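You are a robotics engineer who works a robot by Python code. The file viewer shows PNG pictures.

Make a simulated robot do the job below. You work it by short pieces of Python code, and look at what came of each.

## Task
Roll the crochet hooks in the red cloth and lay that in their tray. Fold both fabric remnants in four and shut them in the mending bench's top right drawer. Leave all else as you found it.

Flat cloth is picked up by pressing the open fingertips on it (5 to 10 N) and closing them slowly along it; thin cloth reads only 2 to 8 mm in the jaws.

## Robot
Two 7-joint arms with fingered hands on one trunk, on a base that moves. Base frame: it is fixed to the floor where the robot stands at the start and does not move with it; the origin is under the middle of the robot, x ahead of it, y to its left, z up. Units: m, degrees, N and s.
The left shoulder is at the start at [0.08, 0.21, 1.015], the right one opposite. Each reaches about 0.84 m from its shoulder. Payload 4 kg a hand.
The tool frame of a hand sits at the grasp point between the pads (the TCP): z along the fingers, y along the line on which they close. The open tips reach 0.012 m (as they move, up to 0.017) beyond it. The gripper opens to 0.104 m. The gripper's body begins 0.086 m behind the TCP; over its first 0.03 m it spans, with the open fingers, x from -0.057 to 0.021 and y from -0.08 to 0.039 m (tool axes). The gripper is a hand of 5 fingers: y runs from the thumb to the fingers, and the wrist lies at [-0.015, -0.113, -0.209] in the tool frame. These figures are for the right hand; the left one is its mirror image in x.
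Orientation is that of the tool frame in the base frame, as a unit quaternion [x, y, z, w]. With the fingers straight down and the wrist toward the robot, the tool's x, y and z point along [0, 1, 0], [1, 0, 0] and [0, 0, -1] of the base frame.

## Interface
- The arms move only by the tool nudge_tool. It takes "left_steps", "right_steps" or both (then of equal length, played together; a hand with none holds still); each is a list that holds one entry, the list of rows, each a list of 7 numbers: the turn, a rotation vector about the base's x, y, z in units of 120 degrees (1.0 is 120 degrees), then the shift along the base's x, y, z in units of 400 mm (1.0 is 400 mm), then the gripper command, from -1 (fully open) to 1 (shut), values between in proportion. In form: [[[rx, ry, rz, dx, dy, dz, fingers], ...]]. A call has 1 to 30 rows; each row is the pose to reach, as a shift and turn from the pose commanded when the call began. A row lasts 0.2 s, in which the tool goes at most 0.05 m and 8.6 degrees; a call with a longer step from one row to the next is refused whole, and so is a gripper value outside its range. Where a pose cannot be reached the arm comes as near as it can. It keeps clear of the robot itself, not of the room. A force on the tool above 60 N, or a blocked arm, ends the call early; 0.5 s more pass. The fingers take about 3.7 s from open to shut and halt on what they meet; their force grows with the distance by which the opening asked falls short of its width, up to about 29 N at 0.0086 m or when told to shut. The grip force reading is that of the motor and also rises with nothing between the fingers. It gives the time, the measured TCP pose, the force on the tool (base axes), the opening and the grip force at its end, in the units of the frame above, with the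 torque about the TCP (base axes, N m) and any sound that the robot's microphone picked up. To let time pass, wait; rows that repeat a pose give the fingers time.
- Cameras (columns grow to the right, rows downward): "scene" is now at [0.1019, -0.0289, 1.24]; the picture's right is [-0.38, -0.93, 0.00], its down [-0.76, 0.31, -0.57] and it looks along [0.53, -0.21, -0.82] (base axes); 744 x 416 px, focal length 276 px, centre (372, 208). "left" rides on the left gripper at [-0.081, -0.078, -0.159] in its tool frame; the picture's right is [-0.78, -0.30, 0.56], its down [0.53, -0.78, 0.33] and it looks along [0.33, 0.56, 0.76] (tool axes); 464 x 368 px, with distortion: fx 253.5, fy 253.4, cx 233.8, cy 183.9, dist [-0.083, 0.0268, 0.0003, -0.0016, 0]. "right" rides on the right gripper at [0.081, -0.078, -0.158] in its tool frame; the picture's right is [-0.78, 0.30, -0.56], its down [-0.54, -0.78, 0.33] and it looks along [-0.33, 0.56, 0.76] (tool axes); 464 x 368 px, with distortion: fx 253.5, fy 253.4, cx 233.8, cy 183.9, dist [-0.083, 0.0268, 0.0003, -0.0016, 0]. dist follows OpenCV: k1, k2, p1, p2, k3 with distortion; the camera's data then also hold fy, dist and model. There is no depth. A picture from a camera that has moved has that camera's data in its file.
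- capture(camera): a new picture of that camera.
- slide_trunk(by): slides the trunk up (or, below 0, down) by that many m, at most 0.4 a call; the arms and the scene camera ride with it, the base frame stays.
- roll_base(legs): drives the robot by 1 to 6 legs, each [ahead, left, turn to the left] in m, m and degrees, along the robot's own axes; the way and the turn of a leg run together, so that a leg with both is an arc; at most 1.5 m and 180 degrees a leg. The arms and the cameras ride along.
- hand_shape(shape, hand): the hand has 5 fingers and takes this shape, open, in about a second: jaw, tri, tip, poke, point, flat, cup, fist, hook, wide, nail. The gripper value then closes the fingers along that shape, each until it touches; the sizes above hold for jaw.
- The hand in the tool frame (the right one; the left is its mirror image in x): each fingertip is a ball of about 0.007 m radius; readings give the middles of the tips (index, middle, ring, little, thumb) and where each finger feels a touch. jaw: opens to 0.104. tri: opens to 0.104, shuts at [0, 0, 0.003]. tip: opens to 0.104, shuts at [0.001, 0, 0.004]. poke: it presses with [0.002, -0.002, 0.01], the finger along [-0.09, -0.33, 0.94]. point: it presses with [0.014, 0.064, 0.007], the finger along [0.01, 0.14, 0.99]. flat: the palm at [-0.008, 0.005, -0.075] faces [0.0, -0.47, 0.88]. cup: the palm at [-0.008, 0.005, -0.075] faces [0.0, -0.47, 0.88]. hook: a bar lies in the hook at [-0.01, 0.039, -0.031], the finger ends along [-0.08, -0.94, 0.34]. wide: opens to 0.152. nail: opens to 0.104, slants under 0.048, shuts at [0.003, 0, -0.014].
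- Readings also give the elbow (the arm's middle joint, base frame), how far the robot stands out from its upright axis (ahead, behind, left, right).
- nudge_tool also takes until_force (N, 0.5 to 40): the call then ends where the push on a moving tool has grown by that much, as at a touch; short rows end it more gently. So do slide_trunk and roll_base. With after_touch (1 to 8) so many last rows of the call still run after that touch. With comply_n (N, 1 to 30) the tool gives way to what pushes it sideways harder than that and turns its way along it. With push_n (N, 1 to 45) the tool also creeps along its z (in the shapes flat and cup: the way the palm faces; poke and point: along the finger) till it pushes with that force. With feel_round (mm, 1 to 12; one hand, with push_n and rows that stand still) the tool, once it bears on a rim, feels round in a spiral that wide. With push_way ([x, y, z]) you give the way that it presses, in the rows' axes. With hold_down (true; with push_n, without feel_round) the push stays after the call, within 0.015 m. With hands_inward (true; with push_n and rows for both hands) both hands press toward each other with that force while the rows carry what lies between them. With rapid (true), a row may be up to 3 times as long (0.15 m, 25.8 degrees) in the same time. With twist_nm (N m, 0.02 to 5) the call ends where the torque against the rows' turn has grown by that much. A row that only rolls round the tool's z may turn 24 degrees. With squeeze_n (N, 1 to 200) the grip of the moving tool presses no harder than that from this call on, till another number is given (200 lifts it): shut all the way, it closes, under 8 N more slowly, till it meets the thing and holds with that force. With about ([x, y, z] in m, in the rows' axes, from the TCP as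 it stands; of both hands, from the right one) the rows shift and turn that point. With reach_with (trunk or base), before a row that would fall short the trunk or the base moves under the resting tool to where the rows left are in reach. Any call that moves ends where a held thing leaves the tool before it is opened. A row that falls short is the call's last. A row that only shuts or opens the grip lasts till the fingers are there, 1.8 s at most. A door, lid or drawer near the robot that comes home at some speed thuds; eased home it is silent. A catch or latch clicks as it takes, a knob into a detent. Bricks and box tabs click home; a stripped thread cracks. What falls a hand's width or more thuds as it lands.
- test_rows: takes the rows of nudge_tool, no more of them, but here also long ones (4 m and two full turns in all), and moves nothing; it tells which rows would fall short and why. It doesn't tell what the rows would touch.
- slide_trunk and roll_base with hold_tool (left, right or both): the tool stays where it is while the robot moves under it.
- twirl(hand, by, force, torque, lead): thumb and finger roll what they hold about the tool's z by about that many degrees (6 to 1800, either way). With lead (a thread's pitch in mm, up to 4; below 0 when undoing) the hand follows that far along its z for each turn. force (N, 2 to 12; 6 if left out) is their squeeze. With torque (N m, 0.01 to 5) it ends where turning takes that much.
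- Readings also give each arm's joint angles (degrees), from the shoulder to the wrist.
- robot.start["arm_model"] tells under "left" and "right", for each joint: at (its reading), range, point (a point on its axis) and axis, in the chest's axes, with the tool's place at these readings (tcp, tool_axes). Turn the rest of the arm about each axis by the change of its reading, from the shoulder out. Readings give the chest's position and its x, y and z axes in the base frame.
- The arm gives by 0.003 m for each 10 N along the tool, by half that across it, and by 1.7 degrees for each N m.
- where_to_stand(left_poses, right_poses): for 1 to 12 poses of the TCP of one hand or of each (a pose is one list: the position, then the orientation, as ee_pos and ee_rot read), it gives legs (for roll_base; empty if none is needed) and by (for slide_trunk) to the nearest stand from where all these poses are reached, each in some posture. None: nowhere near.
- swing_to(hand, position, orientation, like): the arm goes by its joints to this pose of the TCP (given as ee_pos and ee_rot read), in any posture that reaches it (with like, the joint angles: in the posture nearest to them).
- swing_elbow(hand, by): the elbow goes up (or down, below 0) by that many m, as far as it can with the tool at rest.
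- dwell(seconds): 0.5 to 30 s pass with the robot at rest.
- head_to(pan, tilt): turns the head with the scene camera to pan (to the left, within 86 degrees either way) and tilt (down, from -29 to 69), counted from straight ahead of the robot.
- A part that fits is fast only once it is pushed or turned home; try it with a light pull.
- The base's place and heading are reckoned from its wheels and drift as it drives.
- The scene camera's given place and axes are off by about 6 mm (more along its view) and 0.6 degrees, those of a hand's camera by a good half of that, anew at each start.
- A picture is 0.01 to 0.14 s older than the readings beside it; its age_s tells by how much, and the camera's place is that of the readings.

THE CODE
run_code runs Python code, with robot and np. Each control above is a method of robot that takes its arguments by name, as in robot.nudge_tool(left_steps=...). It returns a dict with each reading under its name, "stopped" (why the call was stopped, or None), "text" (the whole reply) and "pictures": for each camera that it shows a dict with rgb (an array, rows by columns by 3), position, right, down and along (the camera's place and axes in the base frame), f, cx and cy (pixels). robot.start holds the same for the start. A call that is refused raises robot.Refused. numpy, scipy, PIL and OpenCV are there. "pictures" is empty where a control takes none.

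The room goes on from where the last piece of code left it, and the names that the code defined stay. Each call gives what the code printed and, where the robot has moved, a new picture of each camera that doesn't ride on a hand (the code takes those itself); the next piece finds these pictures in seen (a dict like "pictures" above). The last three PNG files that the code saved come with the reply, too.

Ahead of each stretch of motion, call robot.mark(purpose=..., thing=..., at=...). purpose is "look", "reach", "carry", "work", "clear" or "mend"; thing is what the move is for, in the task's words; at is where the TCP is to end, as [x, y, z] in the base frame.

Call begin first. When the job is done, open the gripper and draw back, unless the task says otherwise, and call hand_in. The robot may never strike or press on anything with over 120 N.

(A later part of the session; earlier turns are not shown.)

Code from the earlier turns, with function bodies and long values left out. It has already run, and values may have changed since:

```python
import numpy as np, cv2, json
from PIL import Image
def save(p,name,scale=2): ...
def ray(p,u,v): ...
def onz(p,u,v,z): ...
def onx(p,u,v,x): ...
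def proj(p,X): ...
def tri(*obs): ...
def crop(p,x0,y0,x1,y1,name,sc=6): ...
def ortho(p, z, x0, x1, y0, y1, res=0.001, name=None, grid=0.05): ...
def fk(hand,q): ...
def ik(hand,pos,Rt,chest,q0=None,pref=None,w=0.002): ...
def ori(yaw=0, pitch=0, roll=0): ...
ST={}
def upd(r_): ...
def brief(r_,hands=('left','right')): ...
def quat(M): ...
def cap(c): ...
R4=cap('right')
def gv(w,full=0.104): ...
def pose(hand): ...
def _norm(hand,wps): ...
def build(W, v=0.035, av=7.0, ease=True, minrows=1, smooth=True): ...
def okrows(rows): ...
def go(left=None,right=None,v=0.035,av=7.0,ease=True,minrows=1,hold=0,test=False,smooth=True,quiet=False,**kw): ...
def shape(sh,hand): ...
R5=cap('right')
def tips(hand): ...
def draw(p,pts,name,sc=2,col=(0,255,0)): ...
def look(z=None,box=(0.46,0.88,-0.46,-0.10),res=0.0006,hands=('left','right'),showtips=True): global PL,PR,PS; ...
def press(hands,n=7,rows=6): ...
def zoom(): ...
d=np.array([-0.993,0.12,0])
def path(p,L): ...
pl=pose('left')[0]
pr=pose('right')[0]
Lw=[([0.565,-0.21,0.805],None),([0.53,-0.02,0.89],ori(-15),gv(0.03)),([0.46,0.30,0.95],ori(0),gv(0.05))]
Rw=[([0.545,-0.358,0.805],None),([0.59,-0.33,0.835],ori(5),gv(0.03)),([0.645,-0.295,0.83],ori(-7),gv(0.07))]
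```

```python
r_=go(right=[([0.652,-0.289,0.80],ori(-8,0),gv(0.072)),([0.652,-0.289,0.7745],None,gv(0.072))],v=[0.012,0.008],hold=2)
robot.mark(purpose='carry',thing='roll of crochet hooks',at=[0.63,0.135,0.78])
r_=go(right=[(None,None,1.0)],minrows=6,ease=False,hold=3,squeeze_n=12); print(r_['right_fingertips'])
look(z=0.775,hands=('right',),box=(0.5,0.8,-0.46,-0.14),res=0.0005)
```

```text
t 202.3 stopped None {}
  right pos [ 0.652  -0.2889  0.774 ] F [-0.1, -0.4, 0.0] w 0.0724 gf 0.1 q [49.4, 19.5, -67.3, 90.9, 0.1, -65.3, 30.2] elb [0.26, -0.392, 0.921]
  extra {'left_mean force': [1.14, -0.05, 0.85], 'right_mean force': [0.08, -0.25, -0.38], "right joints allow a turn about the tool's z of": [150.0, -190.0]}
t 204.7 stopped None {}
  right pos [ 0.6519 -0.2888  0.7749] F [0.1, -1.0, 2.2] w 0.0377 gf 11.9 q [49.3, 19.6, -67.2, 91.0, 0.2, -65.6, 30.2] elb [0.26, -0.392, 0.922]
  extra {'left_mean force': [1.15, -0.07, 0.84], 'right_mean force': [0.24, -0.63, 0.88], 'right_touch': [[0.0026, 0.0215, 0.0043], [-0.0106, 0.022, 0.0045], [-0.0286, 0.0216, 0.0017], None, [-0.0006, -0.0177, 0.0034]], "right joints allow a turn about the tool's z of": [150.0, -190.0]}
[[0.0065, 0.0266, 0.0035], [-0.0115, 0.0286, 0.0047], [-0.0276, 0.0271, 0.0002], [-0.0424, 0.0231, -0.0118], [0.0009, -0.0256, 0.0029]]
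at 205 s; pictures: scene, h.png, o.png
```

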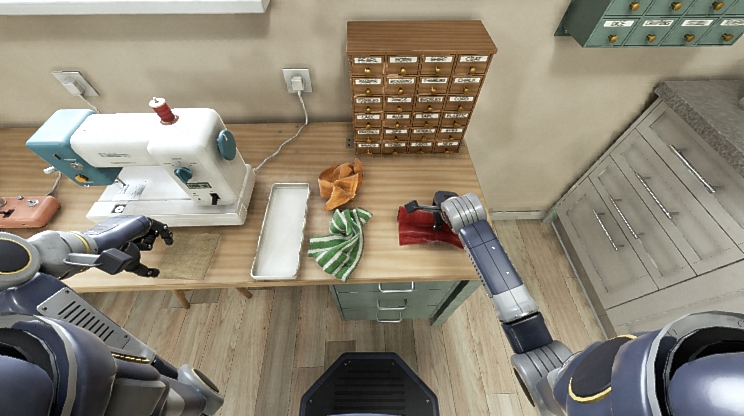

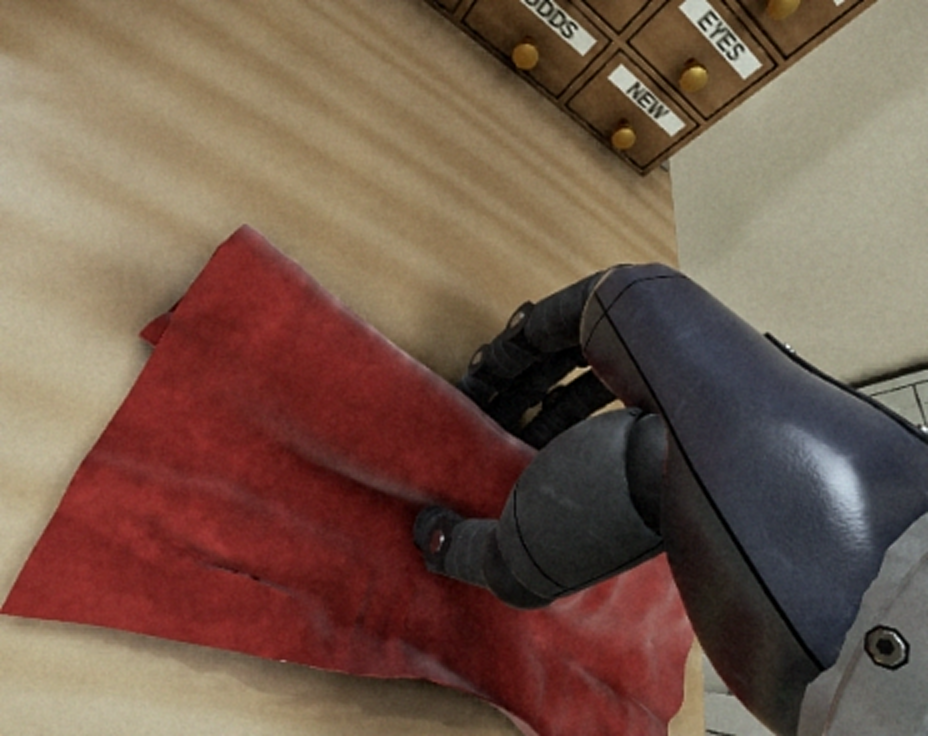

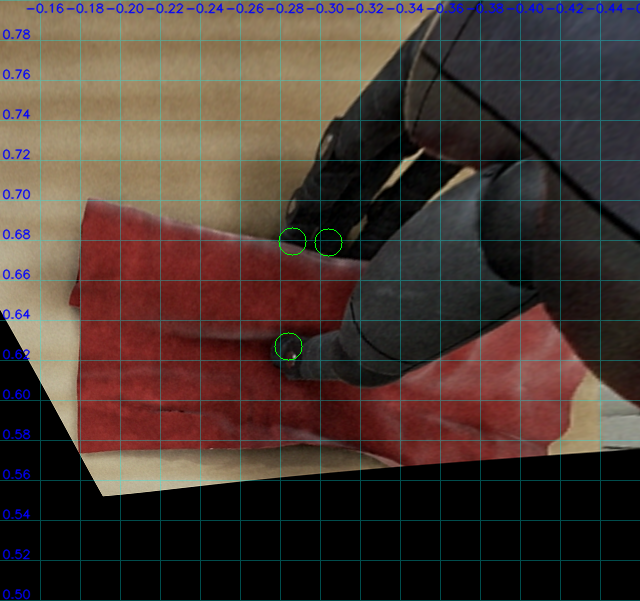

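```python
r_=go(right=[([0.650,-0.289,0.80],None),([0.64,-0.27,0.87],ori(0))],v=[0.008,0.018]); print(r_['right_fingertips'])
PR=cap('right');save(PR,'r.png'); PS=cap('scene'); crop(PS,230,150,520,300,'c.png',5)
PL=cap('left');save(PL,'l.png')
```

```text
t 211.7 stopped None {}
  right pos [ 0.6406 -0.2704  0.8694] F [-1.7, -2.1, -0.9] w 0.0367 gf 12.1 q [45.4, 28.7, -64.0, 104.0, 11.5, -81.5, 25.9] elb [0.296, -0.419, 0.939]
  extra {'right_touch': [[0.0026, 0.0218, 0.0035], [-0.0102, 0.0206, 0.0047], [-0.028, 0.0212, 0.003], None, [0.0, -0.0188, 0.0032]], "right joints allow a turn about the tool's z of": [60.0, -200.0]}
[[0.0065, 0.0266, 0.0035], [-0.011, 0.0274, 0.0039], [-0.0281, 0.0259, 0.0007], [-0.0421, 0.0225, -0.0124], [0.0019, -0.0252, 0.0024]]
at 213 s; pictures: scene, r.png, c.png, l.png
```

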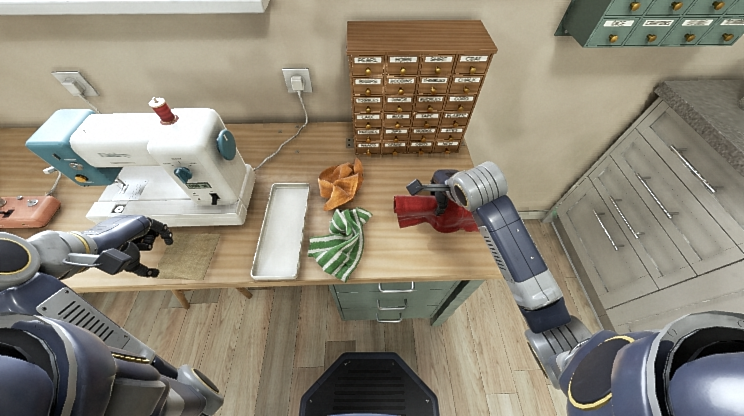

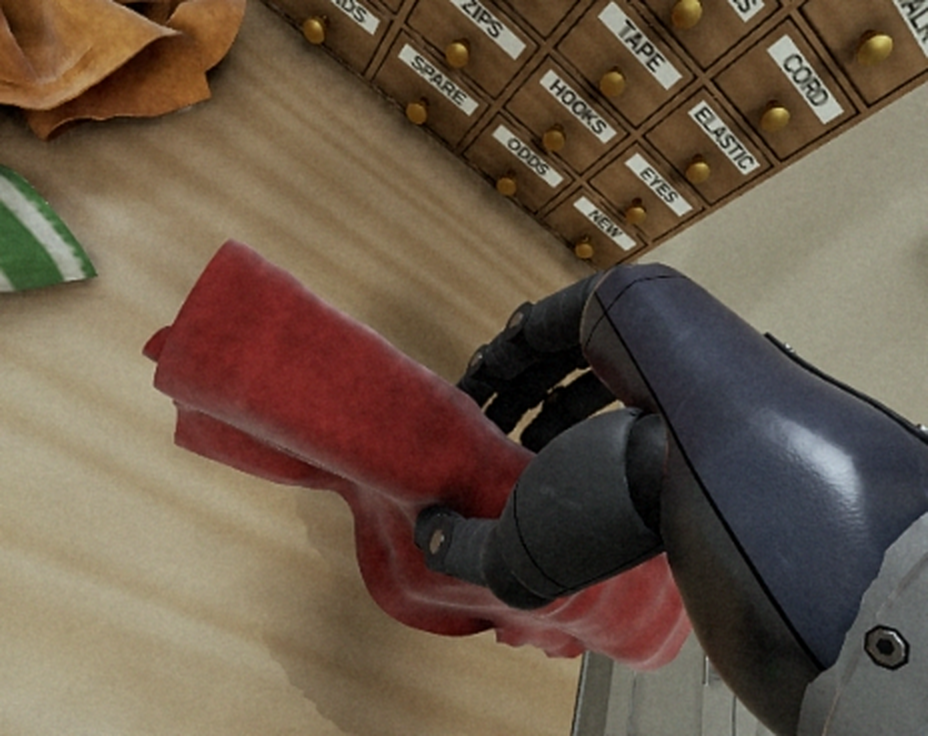

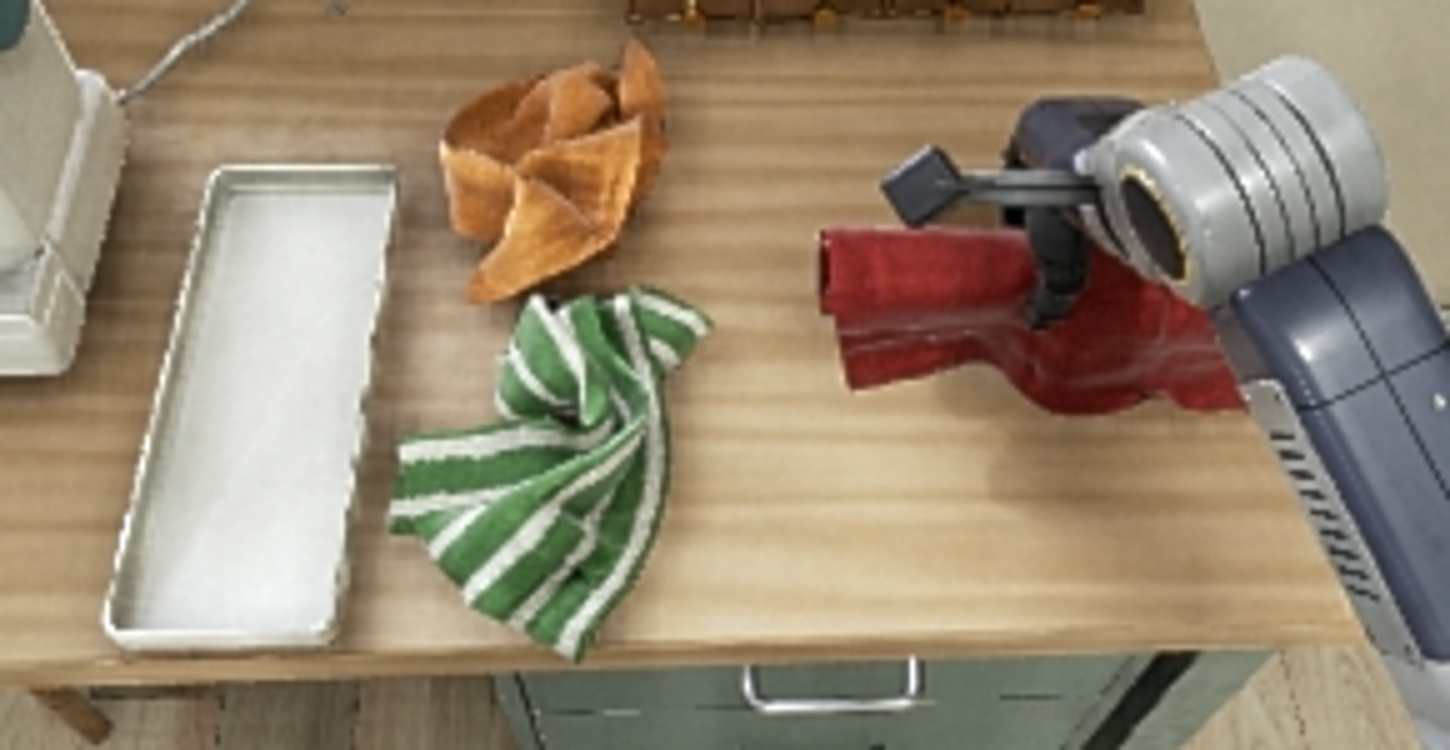

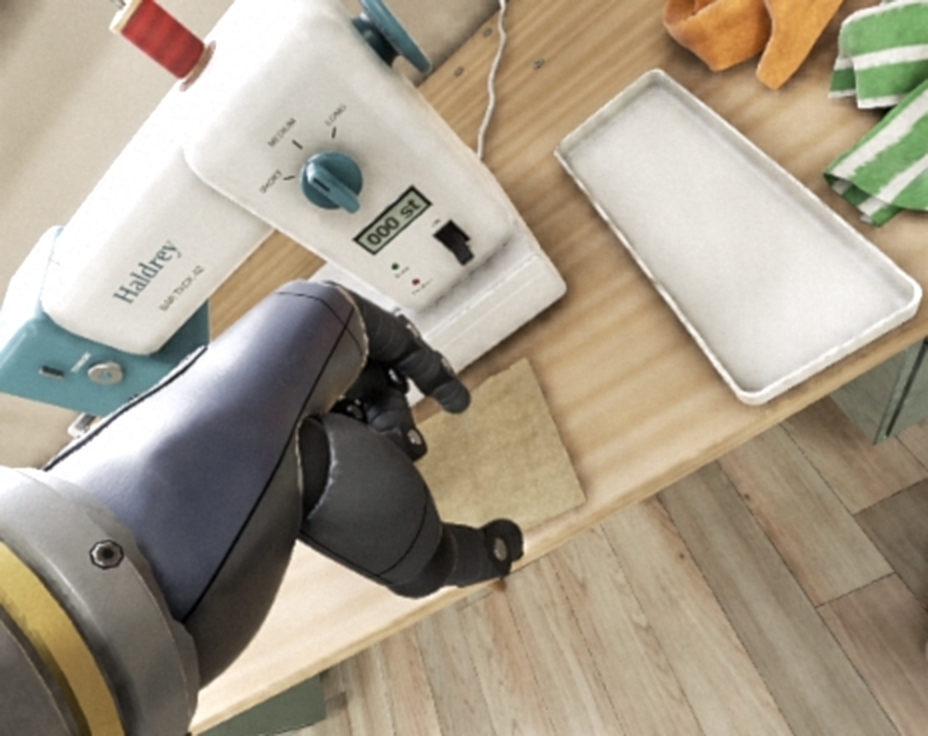

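```python
for a,b in [((272.5,183.5),(277,75)),((309.6,183.2),(330,33)),((251,278.5),(372,204)),((296.5,278.6),(463,146))]:
    print(onz(PS,*a,0.783),onz(PL,*b,0.783))
p,M=pose('right')
for uv in [(115,120),(71,175),(78,193)]: print(M.T@(onz(PR,*uv,p[2]+0.005)-p))
Rw=[([0.635,-0.10,0.91],ori(45,8)),([0.63,0.10,0.90],ori(84,20)),([0.63,0.175,0.865],ori(89,25))]
go(right=Rw,test=True)
r_=go(right=Rw,v=[0.03,0.03,0.02],av=6)
PR=cap('right');save(PR,'r.png'); PS=cap('scene'); crop(PS,200,150,420,300,'c.png',5)
PL=cap('left');save(PL,'l.png')
```

```text
[0.7828 0.2065 0.783 ] [0.766  0.2017 0.783 ]
[0.7843 0.0933 0.783 ] [0.7663 0.0901 0.783 ]
[0.4825 0.196  0.783 ] [0.4778 0.2012 0.783 ]
[0.4826 0.0852 0.783 ] [0.4843 0.088  0.783 ]
[ 0.11    0.0214 -0.0054]
[ 0.1088 -0.0254 -0.0052]
[ 0.1001 -0.0323 -0.0052]
every row is in reach
right fingertips at the last pose, as now bent (base frame): [[0.624, 0.201, 0.873], [0.641, 0.2, 0.873], [0.658, 0.197, 0.876], [0.672, 0.188, 0.885], [0.628, 0.153, 0.852]]
t 218.0 stopped None {}
  right pos [0.6302 0.1743 0.8651] F [0.5, -2.6, 0.6] w 0.0367 gf 12.1 q [-18.9, 55.1, -48.0, 38.6, 94.1, -45.5, -69.4] elb [0.443, -0.246, 1.024]
  extra {'right_touch': [[0.0035, 0.022, 0.0039], [-0.0094, 0.0214, 0.0038], [-0.027, 0.0199, 0.0026], None, [-0.0003, -0.019, 0.0028]], "right joints allow a turn about the tool's z of": [20.0, -20.0]}
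at 219 s; pictures: scene, r.png, c.png, l.png
```

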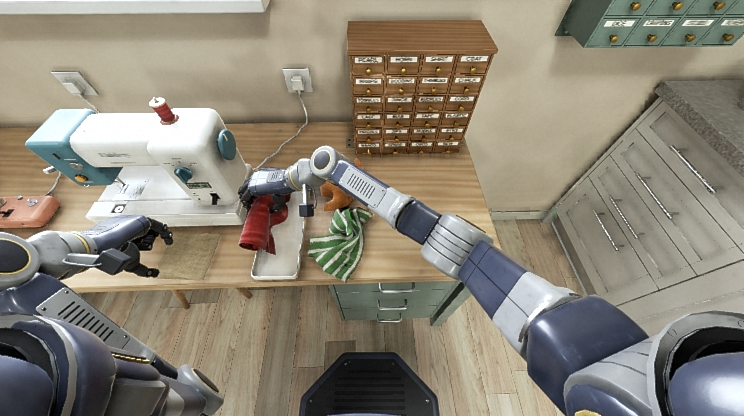

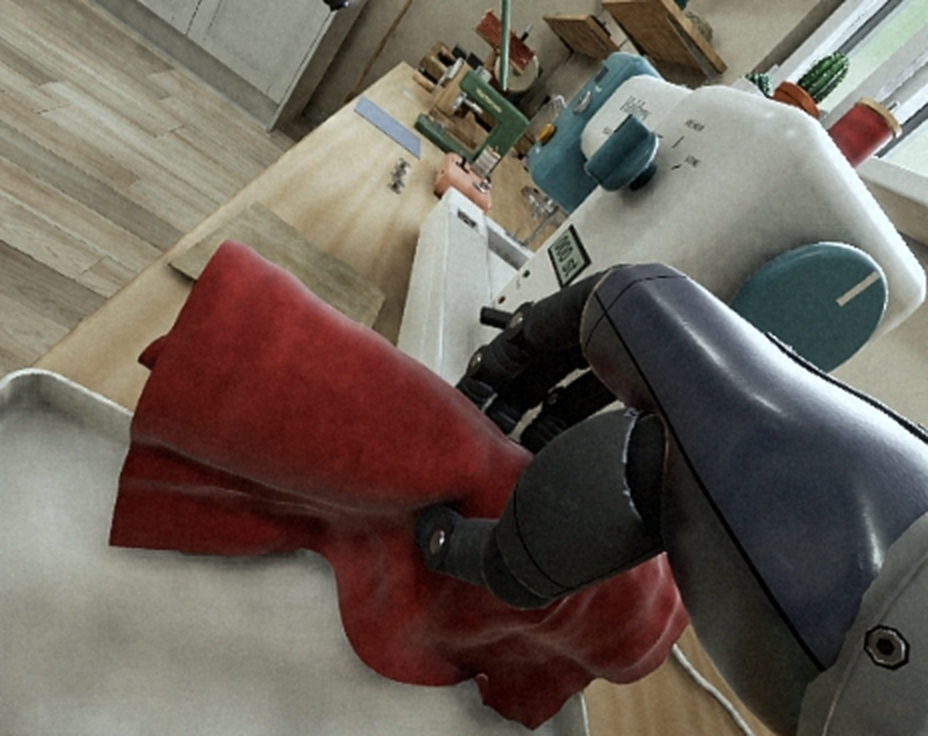

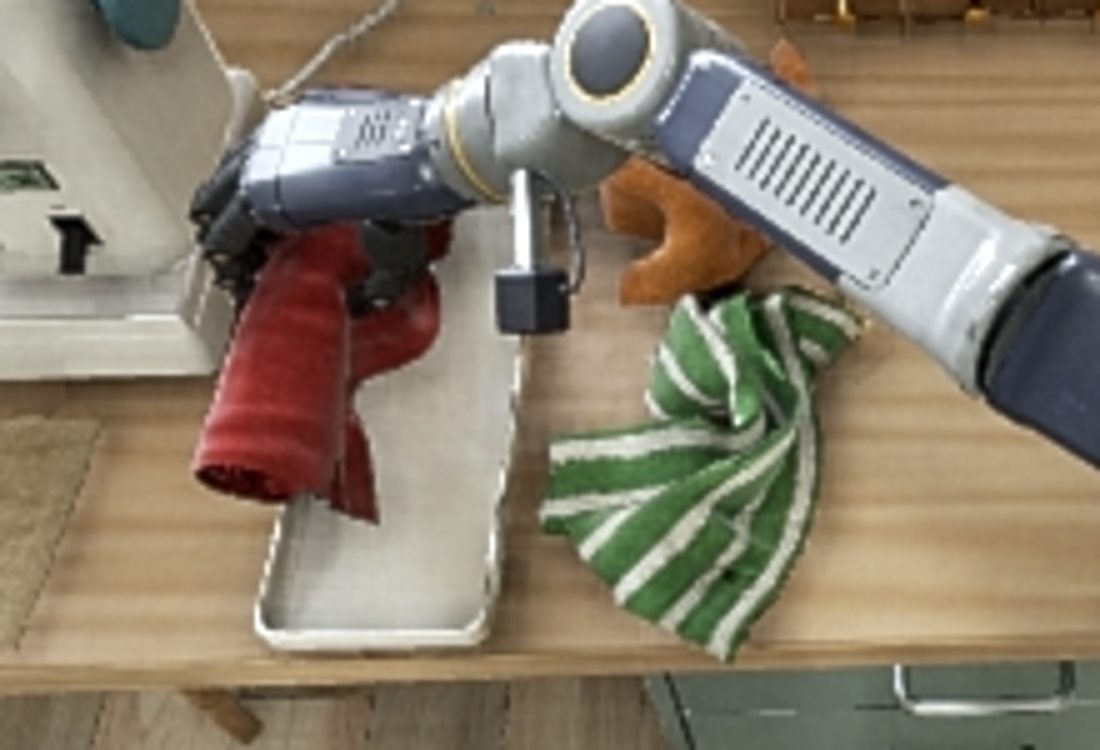

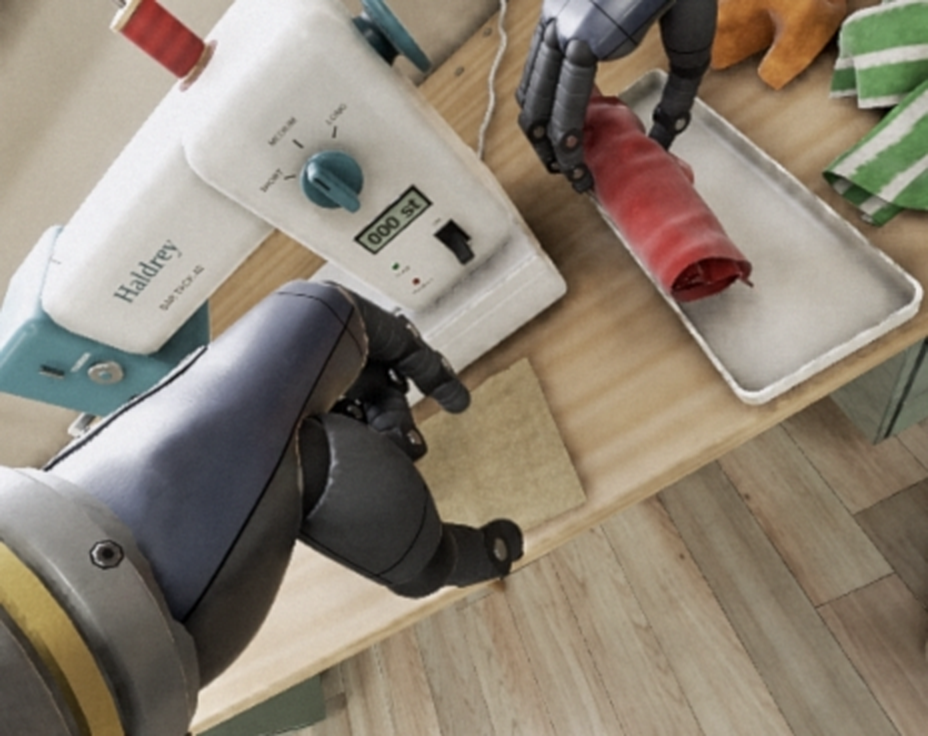

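```python
print('near corner',tri((PR,55,272),(PS,275.4,254.4)))
print('mid notch',tri((PR,162,278),(PS,271,227)))
for uv in [(185,335),(215,342),(265,364)]:
    print([onz(PR,*uv,z_).round(3) for z_ in (0.79,0.80,0.81,0.82)])
print([onz(PS,287.8,214,z_).round(3) for z_ in (0.79,0.80,0.81,0.82)])
```

```text
near corner (array([0.5422, 0.1426, 0.7868]), [0.00598915810512391, 0.00598915810512395])
mid notch (array([0.6217, 0.1735, 0.7847]), [0.0058031142515295835, 0.005803114251529557])
[array([0.646, 0.126, 0.79 ]), array([0.64 , 0.122, 0.8  ]), array([0.635, 0.117, 0.81 ]), array([0.63 , 0.112, 0.82 ])]
[array([0.675, 0.129, 0.79 ]), array([0.668, 0.124, 0.8  ]), array([0.661, 0.119, 0.81 ]), array([0.654, 0.114, 0.82 ])]
[array([0.731, 0.125, 0.79 ]), array([0.721, 0.121, 0.8  ]), array([0.712, 0.116, 0.81 ]), array([0.702, 0.111, 0.82 ])]
[array([0.666, 0.138, 0.79 ]), array([0.66 , 0.134, 0.8  ]), array([0.653, 0.131, 0.81 ]), array([0.647, 0.127, 0.82 ])]
at 219 s; pictures: none, as the robot has not moved
```

```python
Rw=[([0.616,0.193,0.855],ori(90,27)),([0.614,0.190,0.833],ori(90,27)),([0.614,0.160,0.820],ori(90,20)),([0.614,0.134,0.805],ori(90,8))]
go(right=Rw,test=True)
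r_=go(right=Rw,v=0.007,av=3)
PR=cap('right');save(PR,'r.png'); PS=cap('scene'); crop(PS,200,150,420,300,'c.png',5)
PL=cap('left');crop(PL,250,0,464,220,'l.png',4)
```

```text
every row is in reach
right fingertips at the last pose, as now bent (base frame): [[0.608, 0.16, 0.805], [0.625, 0.161, 0.805], [0.642, 0.16, 0.808], [0.656, 0.154, 0.82], [0.613, 0.11, 0.798]]
t 222.8 stopped None {}
  right pos [0.6135 0.1337 0.8046] F [0.4, 0.0, -0.1] w 0.0367 gf 12.3 q [-17.8, 56.3, -58.8, 39.0, 82.6, -48.9, -55.5] elb [0.45, -0.251, 1.031]
  extra {'right_touch': [[0.0033, 0.0213, 0.0035], [-0.0095, 0.0208, 0.004], [-0.0281, 0.0208, 0.0032], None, [0.0, -0.0187, 0.0028]], "right joints allow a turn about the tool's z of": [130.0, -20.0]}
at 223 s; pictures: scene, r.png, c.png, l.png
```

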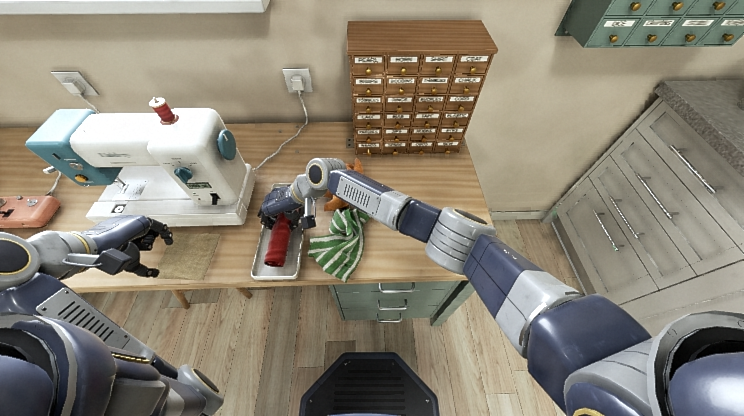

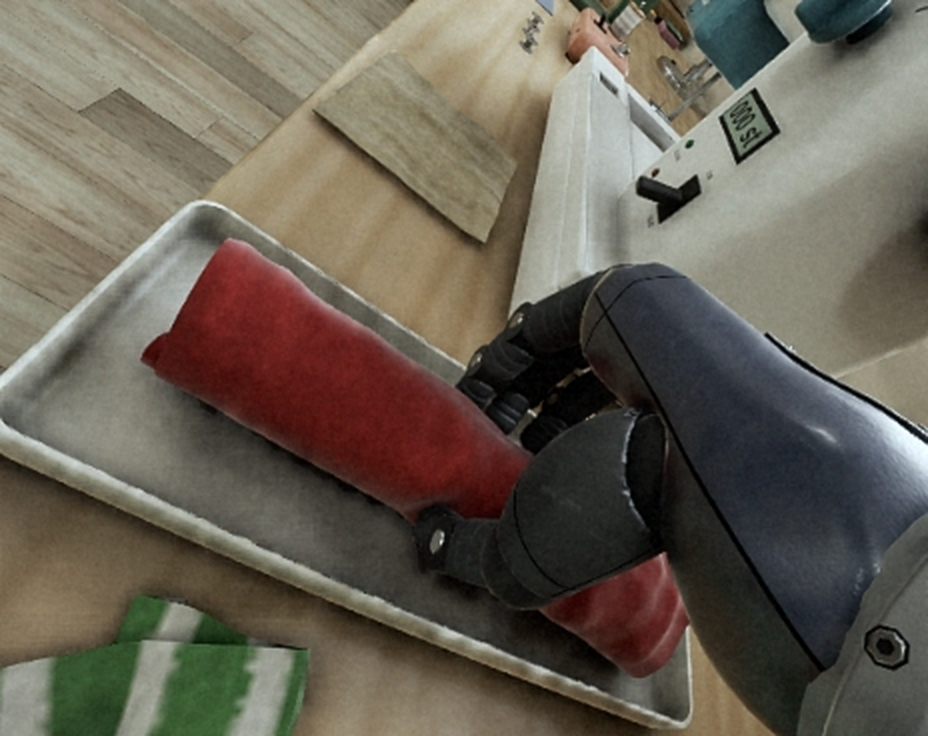

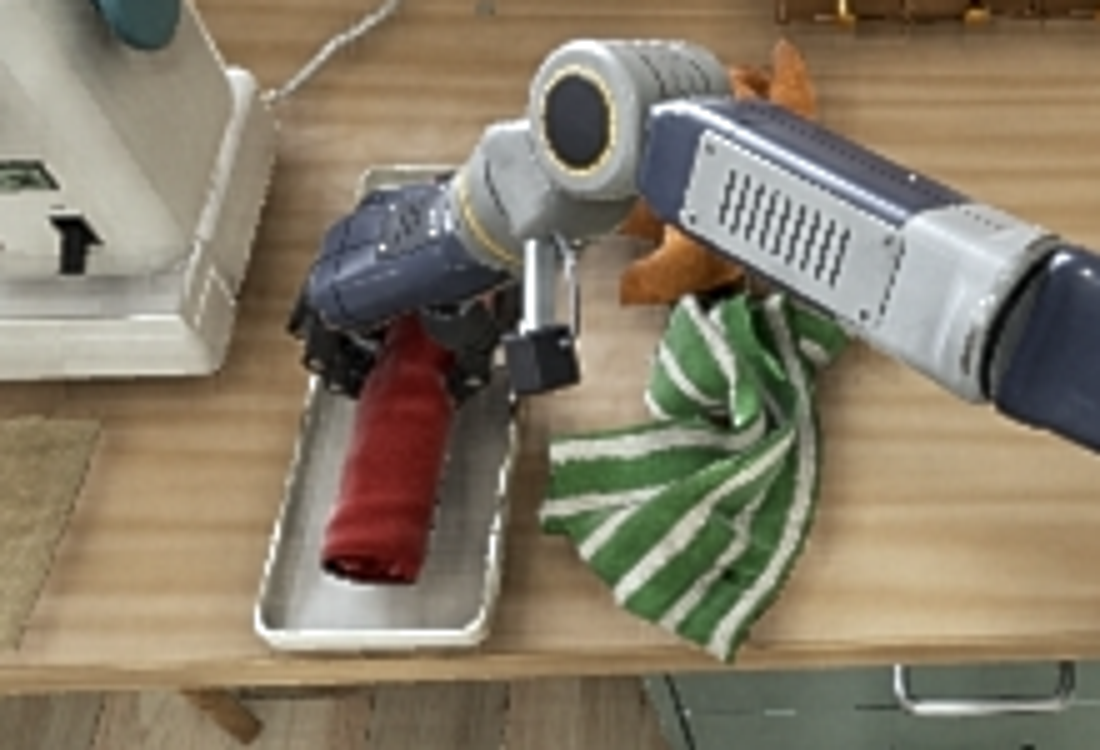

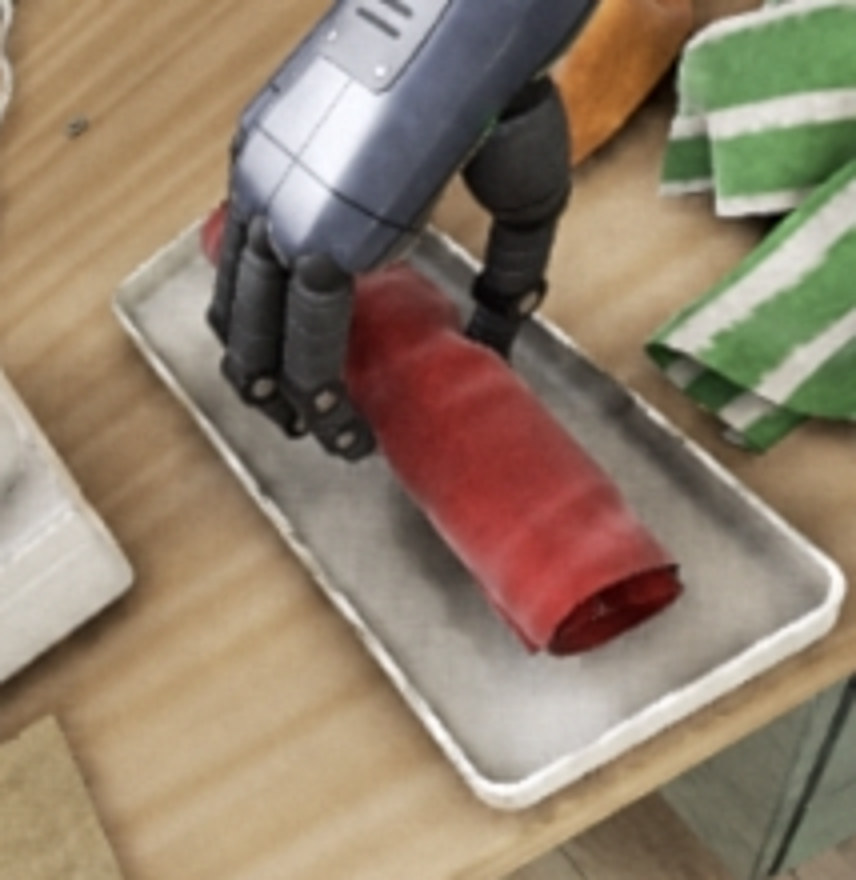

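```python
r_=go(right=[([0.613,0.135,0.79],ori(90,1)),([0.613,0.136,0.774],ori(90,0))],v=0.004,av=2.5,ease=False,until_force=5)
z=ST['right_ee_pos'][2]
robot.mark(purpose='clear',thing='roll of crochet hooks',at=[0.60,0.0,0.90])
r_=go(right=[([0.613,0.139,z+0.001],None,gv(0.054))],minrows=3,hold=2)
r_=go(right=[([0.613,0.140,z+0.02],None,gv(0.060)),([0.61,0.135,0.85],ori(88),gv(0.065))],v=[0.006,0.015])
PR=cap('right');save(PR,'r.png'); PS=cap('scene'); crop(PS,200,150,420,300,'c.png',5)
PL=cap('left');crop(PL,250,0,464,220,'l.png',4)
```

```text
t 225.1 stopped stopped in row 8 (right hand): the force on the tool changed by as much as was asked; the commanded pose now lies on the row's line, as far along as the tool got {}
  right pos [0.6137 0.1361 0.781 ] F [-0.2, -1.0, 0.1] w 0.0364 gf 11.6 q [-24.9, 59.9, -60.2, 29.2, 80.0, -50.2, -53.2] elb [0.451, -0.218, 1.047]
  extra {'right_touch': [[0.0025, 0.0213, 0.0036], [-0.0101, 0.0209, 0.0043], [-0.0287, 0.0195, 0.0022], None, [0.0004, -0.0189, 0.0037]], "right joints allow a turn about the tool's z of": [110.0, -10.0], 'stopped in row 8 (right hand)': "the force on the tool changed by as much as was asked; the commanded pose now lies on the row's line, as far along as the tool got"}
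t 226.3 stopped None {}
  right pos [0.6128 0.1391 0.7823] F [-0.3, -1.8, -2.2] w 0.0544 gf 0.1 q [-25.4, 60.1, -60.0, 28.9, 80.0, -50.1, -53.1] elb [0.451, -0.215, 1.048]
  extra {'left_mean force': [-0.44, 1.24, 1.42], 'right_mean force': [-0.43, -1.66, -2.01], "right joints allow a turn about the tool's z of": [110.0, -10.0]}
t 228.6 stopped None {}
  right pos [0.6098 0.1345 0.8497] F [1.6, -1.6, -1.5] w 0.0643 gf 0.2 q [-18.9, 62.7, -61.9, 43.8, 73.8, -56.7, -38.5] elb [0.467, -0.241, 1.06]
  extra {"right joints allow a turn about the tool's z of": [120.0, -30.0]}
at 229 s; pictures: scene, r.png, c.png, l.png
```

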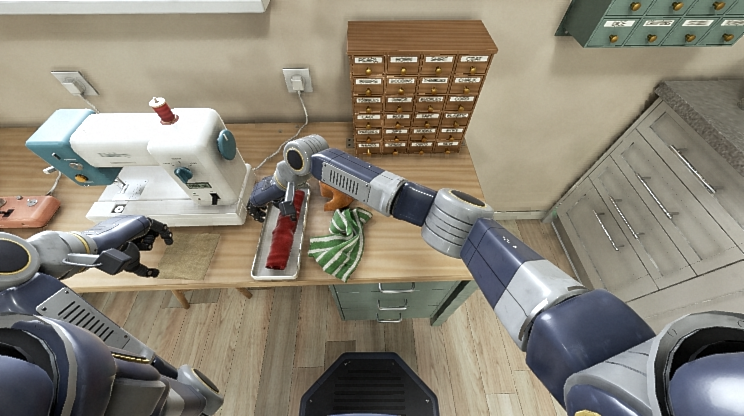

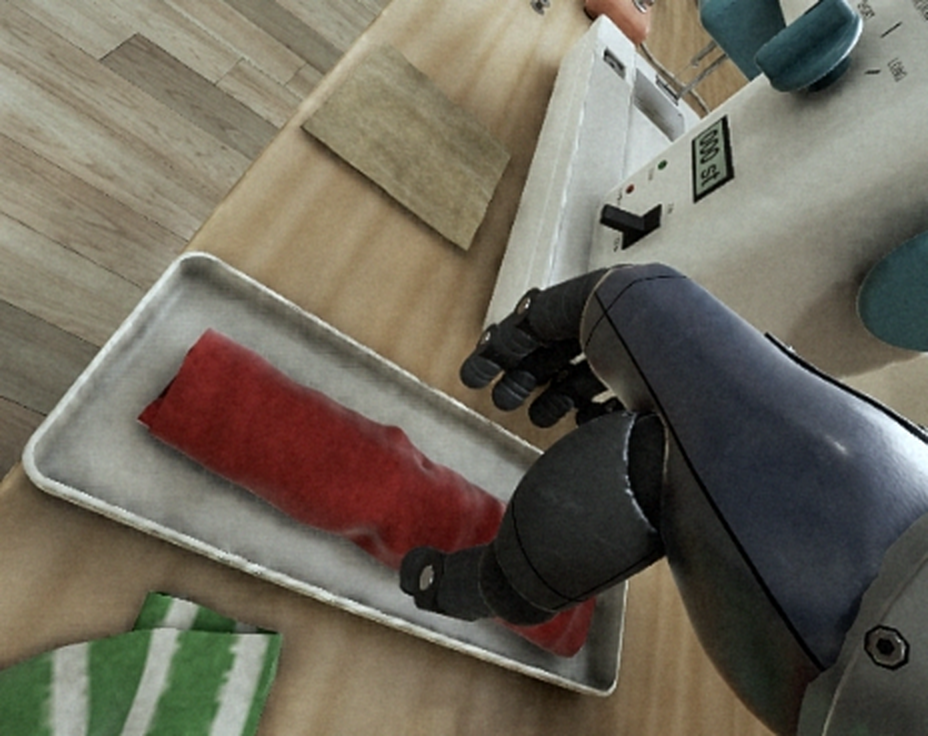

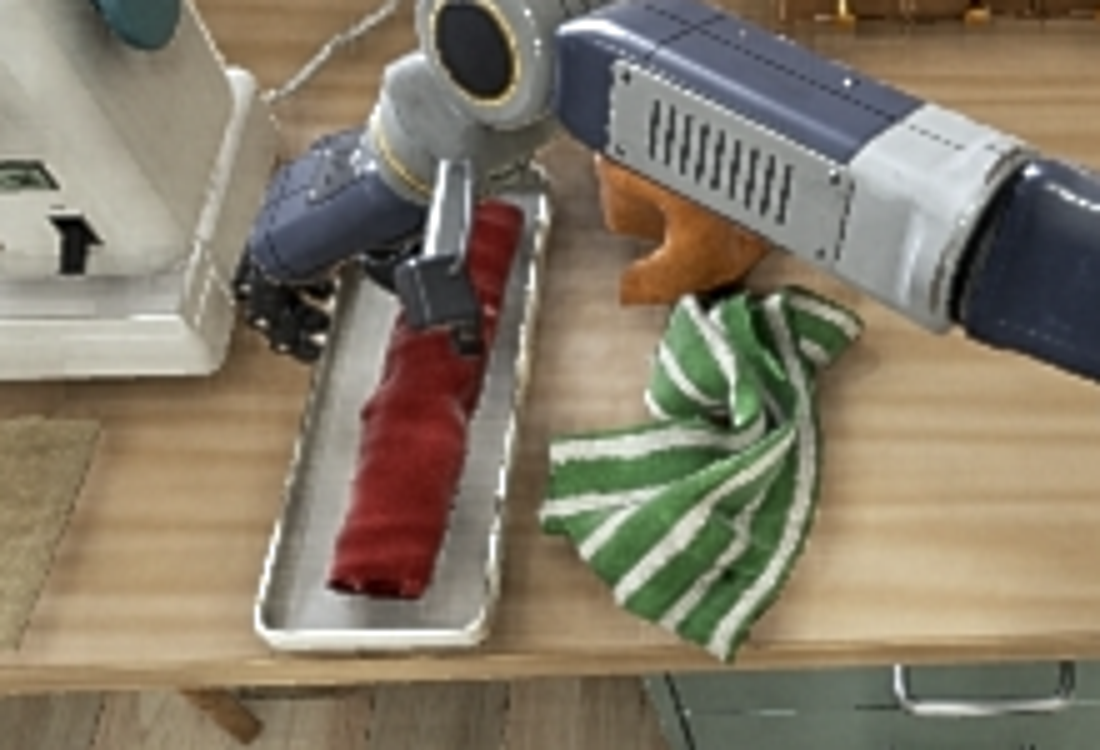

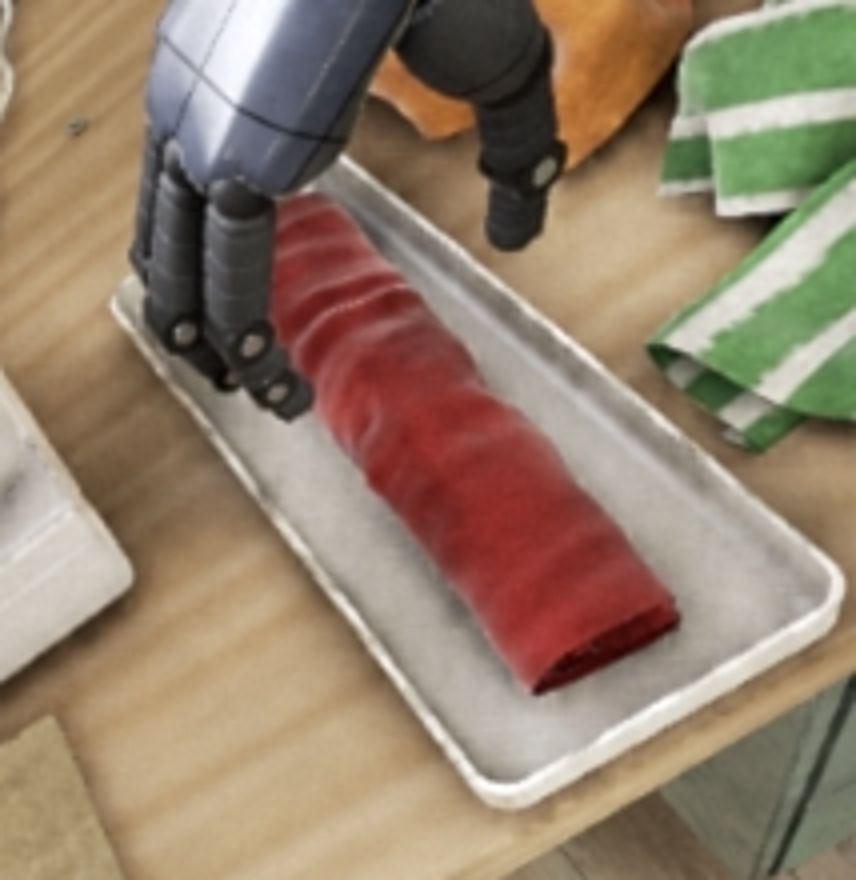

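```python
robot.mark(purpose='reach',thing='striped fabric remnant',at=[0.66,-0.09,0.78])
r_=go(right=[([0.61,0.06,0.885],ori(70)),([0.62,-0.10,0.88],ori(35))],v=0.03)
PR=cap('right');save(PR,'r.png',3); PS=cap('scene'); crop(PS,240,150,400,290,'c.png',7)
G1=PR
ortho(PR,0.768,0.44,0.92,-0.16,0.14,0.0005,'o.png',grid=0.02)
```

```text
t 231.4 stopped None {}
  right pos [ 0.6199 -0.1004  0.8803] F [0.3, -0.9, -1.5] w 0.0646 gf 0.0 q [27.7, 45.8, -74.7, 97.6, 32.1, -71.9, 22.4] elb [0.392, -0.425, 0.993]
  extra {"right joints allow a turn about the tool's z of": [80.0, -180.0]}
at 231 s; pictures: scene, r.png, c.png, o.png
```

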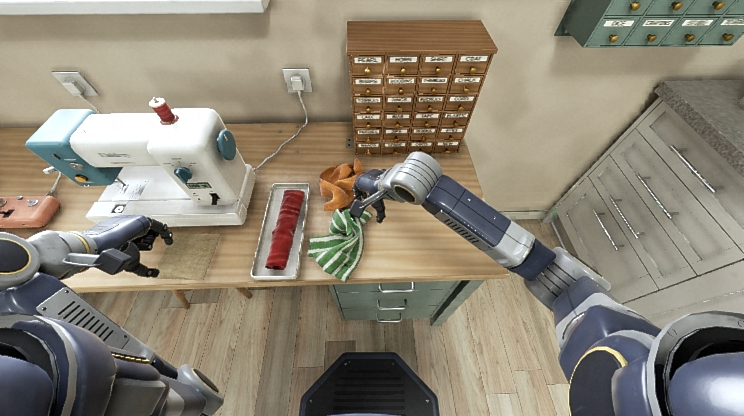

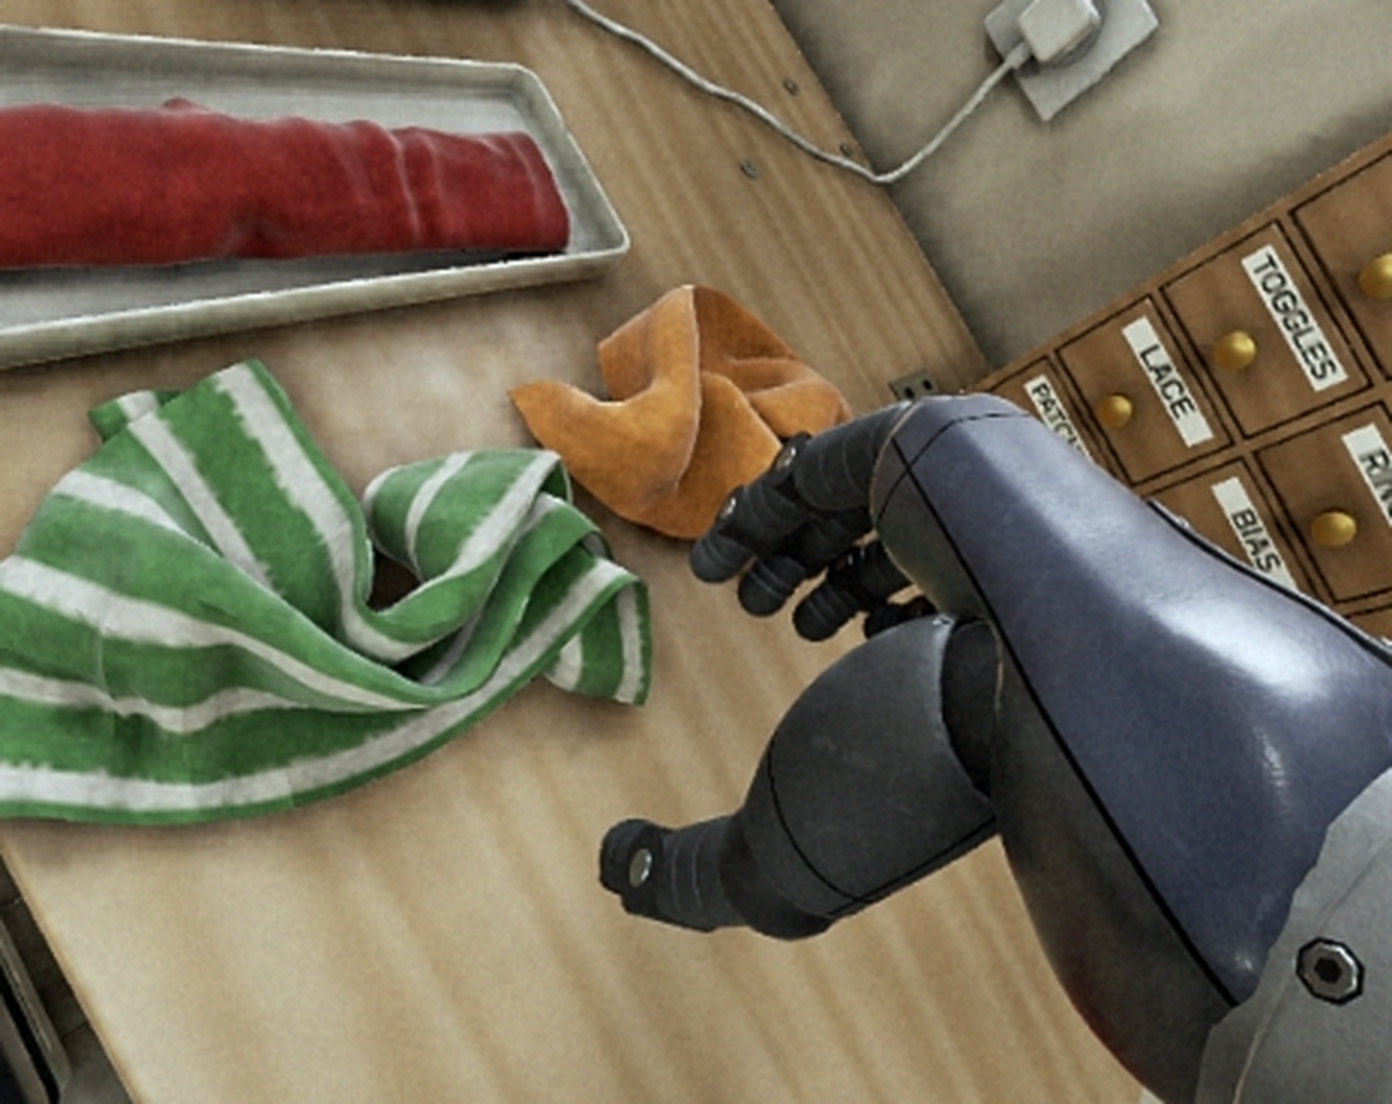

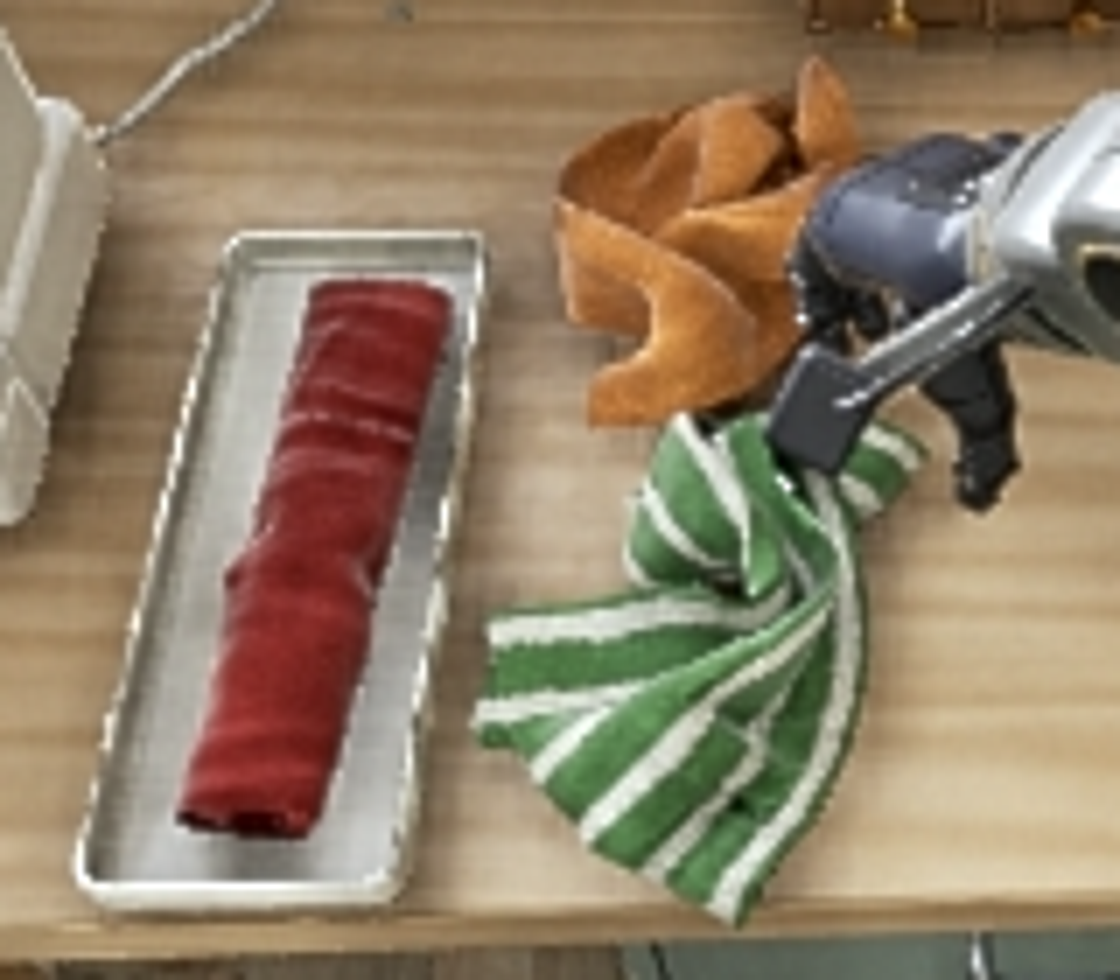

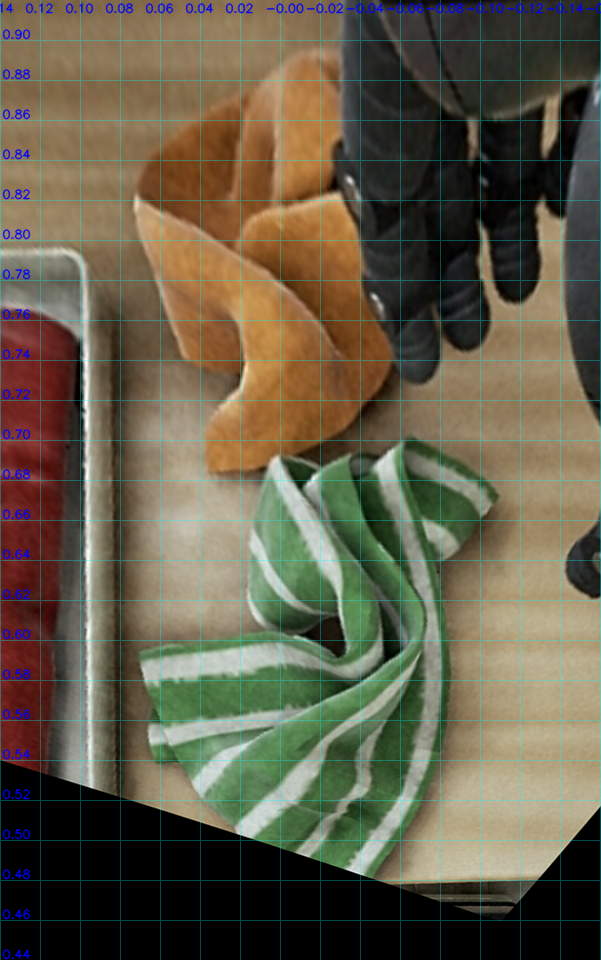

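```python
crop(G1,0,110,230,290,'c.png',7)
a=ortho(R4,0.768,0.45,0.73,-0.13,0.10,0.0004,grid=0.02); b=ortho(G1,0.768,0.45,0.73,-0.13,0.10,0.0004,grid=0.02); c=ortho(PS,0.768,0.45,0.73,-0.13,0.10,0.0004,grid=0.02)
Image.fromarray(np.hstack([a,b,c])).save('o.png')
PL=cap('left'); crop(PL,380,0,464,130,'l.png',7)
print('C',tri((G1,85,119.5),(R5,136,285)),tri((G1,85,119.5),(R4,168,105.5)))
print('B',tri((G1,215,235),(R4,216,202)))
print('pleat',tri((G1,29,137),(R5,80,250)))
```

```text
C (array([0.5894, 0.0595, 0.7869]), [0.0014381558981500977, 0.0014381558981501595]) (array([0.5932, 0.0698, 0.7688]), [0.0003710555450080829, 0.0003710555450080708])
B (array([ 0.6743, -0.1104,  0.7665]), [4.129850801231895e-05, 4.129850801246588e-05])
pleat (array([0.5402, 0.0588, 0.7732]), [0.0020751239682002534, 0.0020751239682002664])
at 231 s; pictures: c.png, o.png, l.png
```

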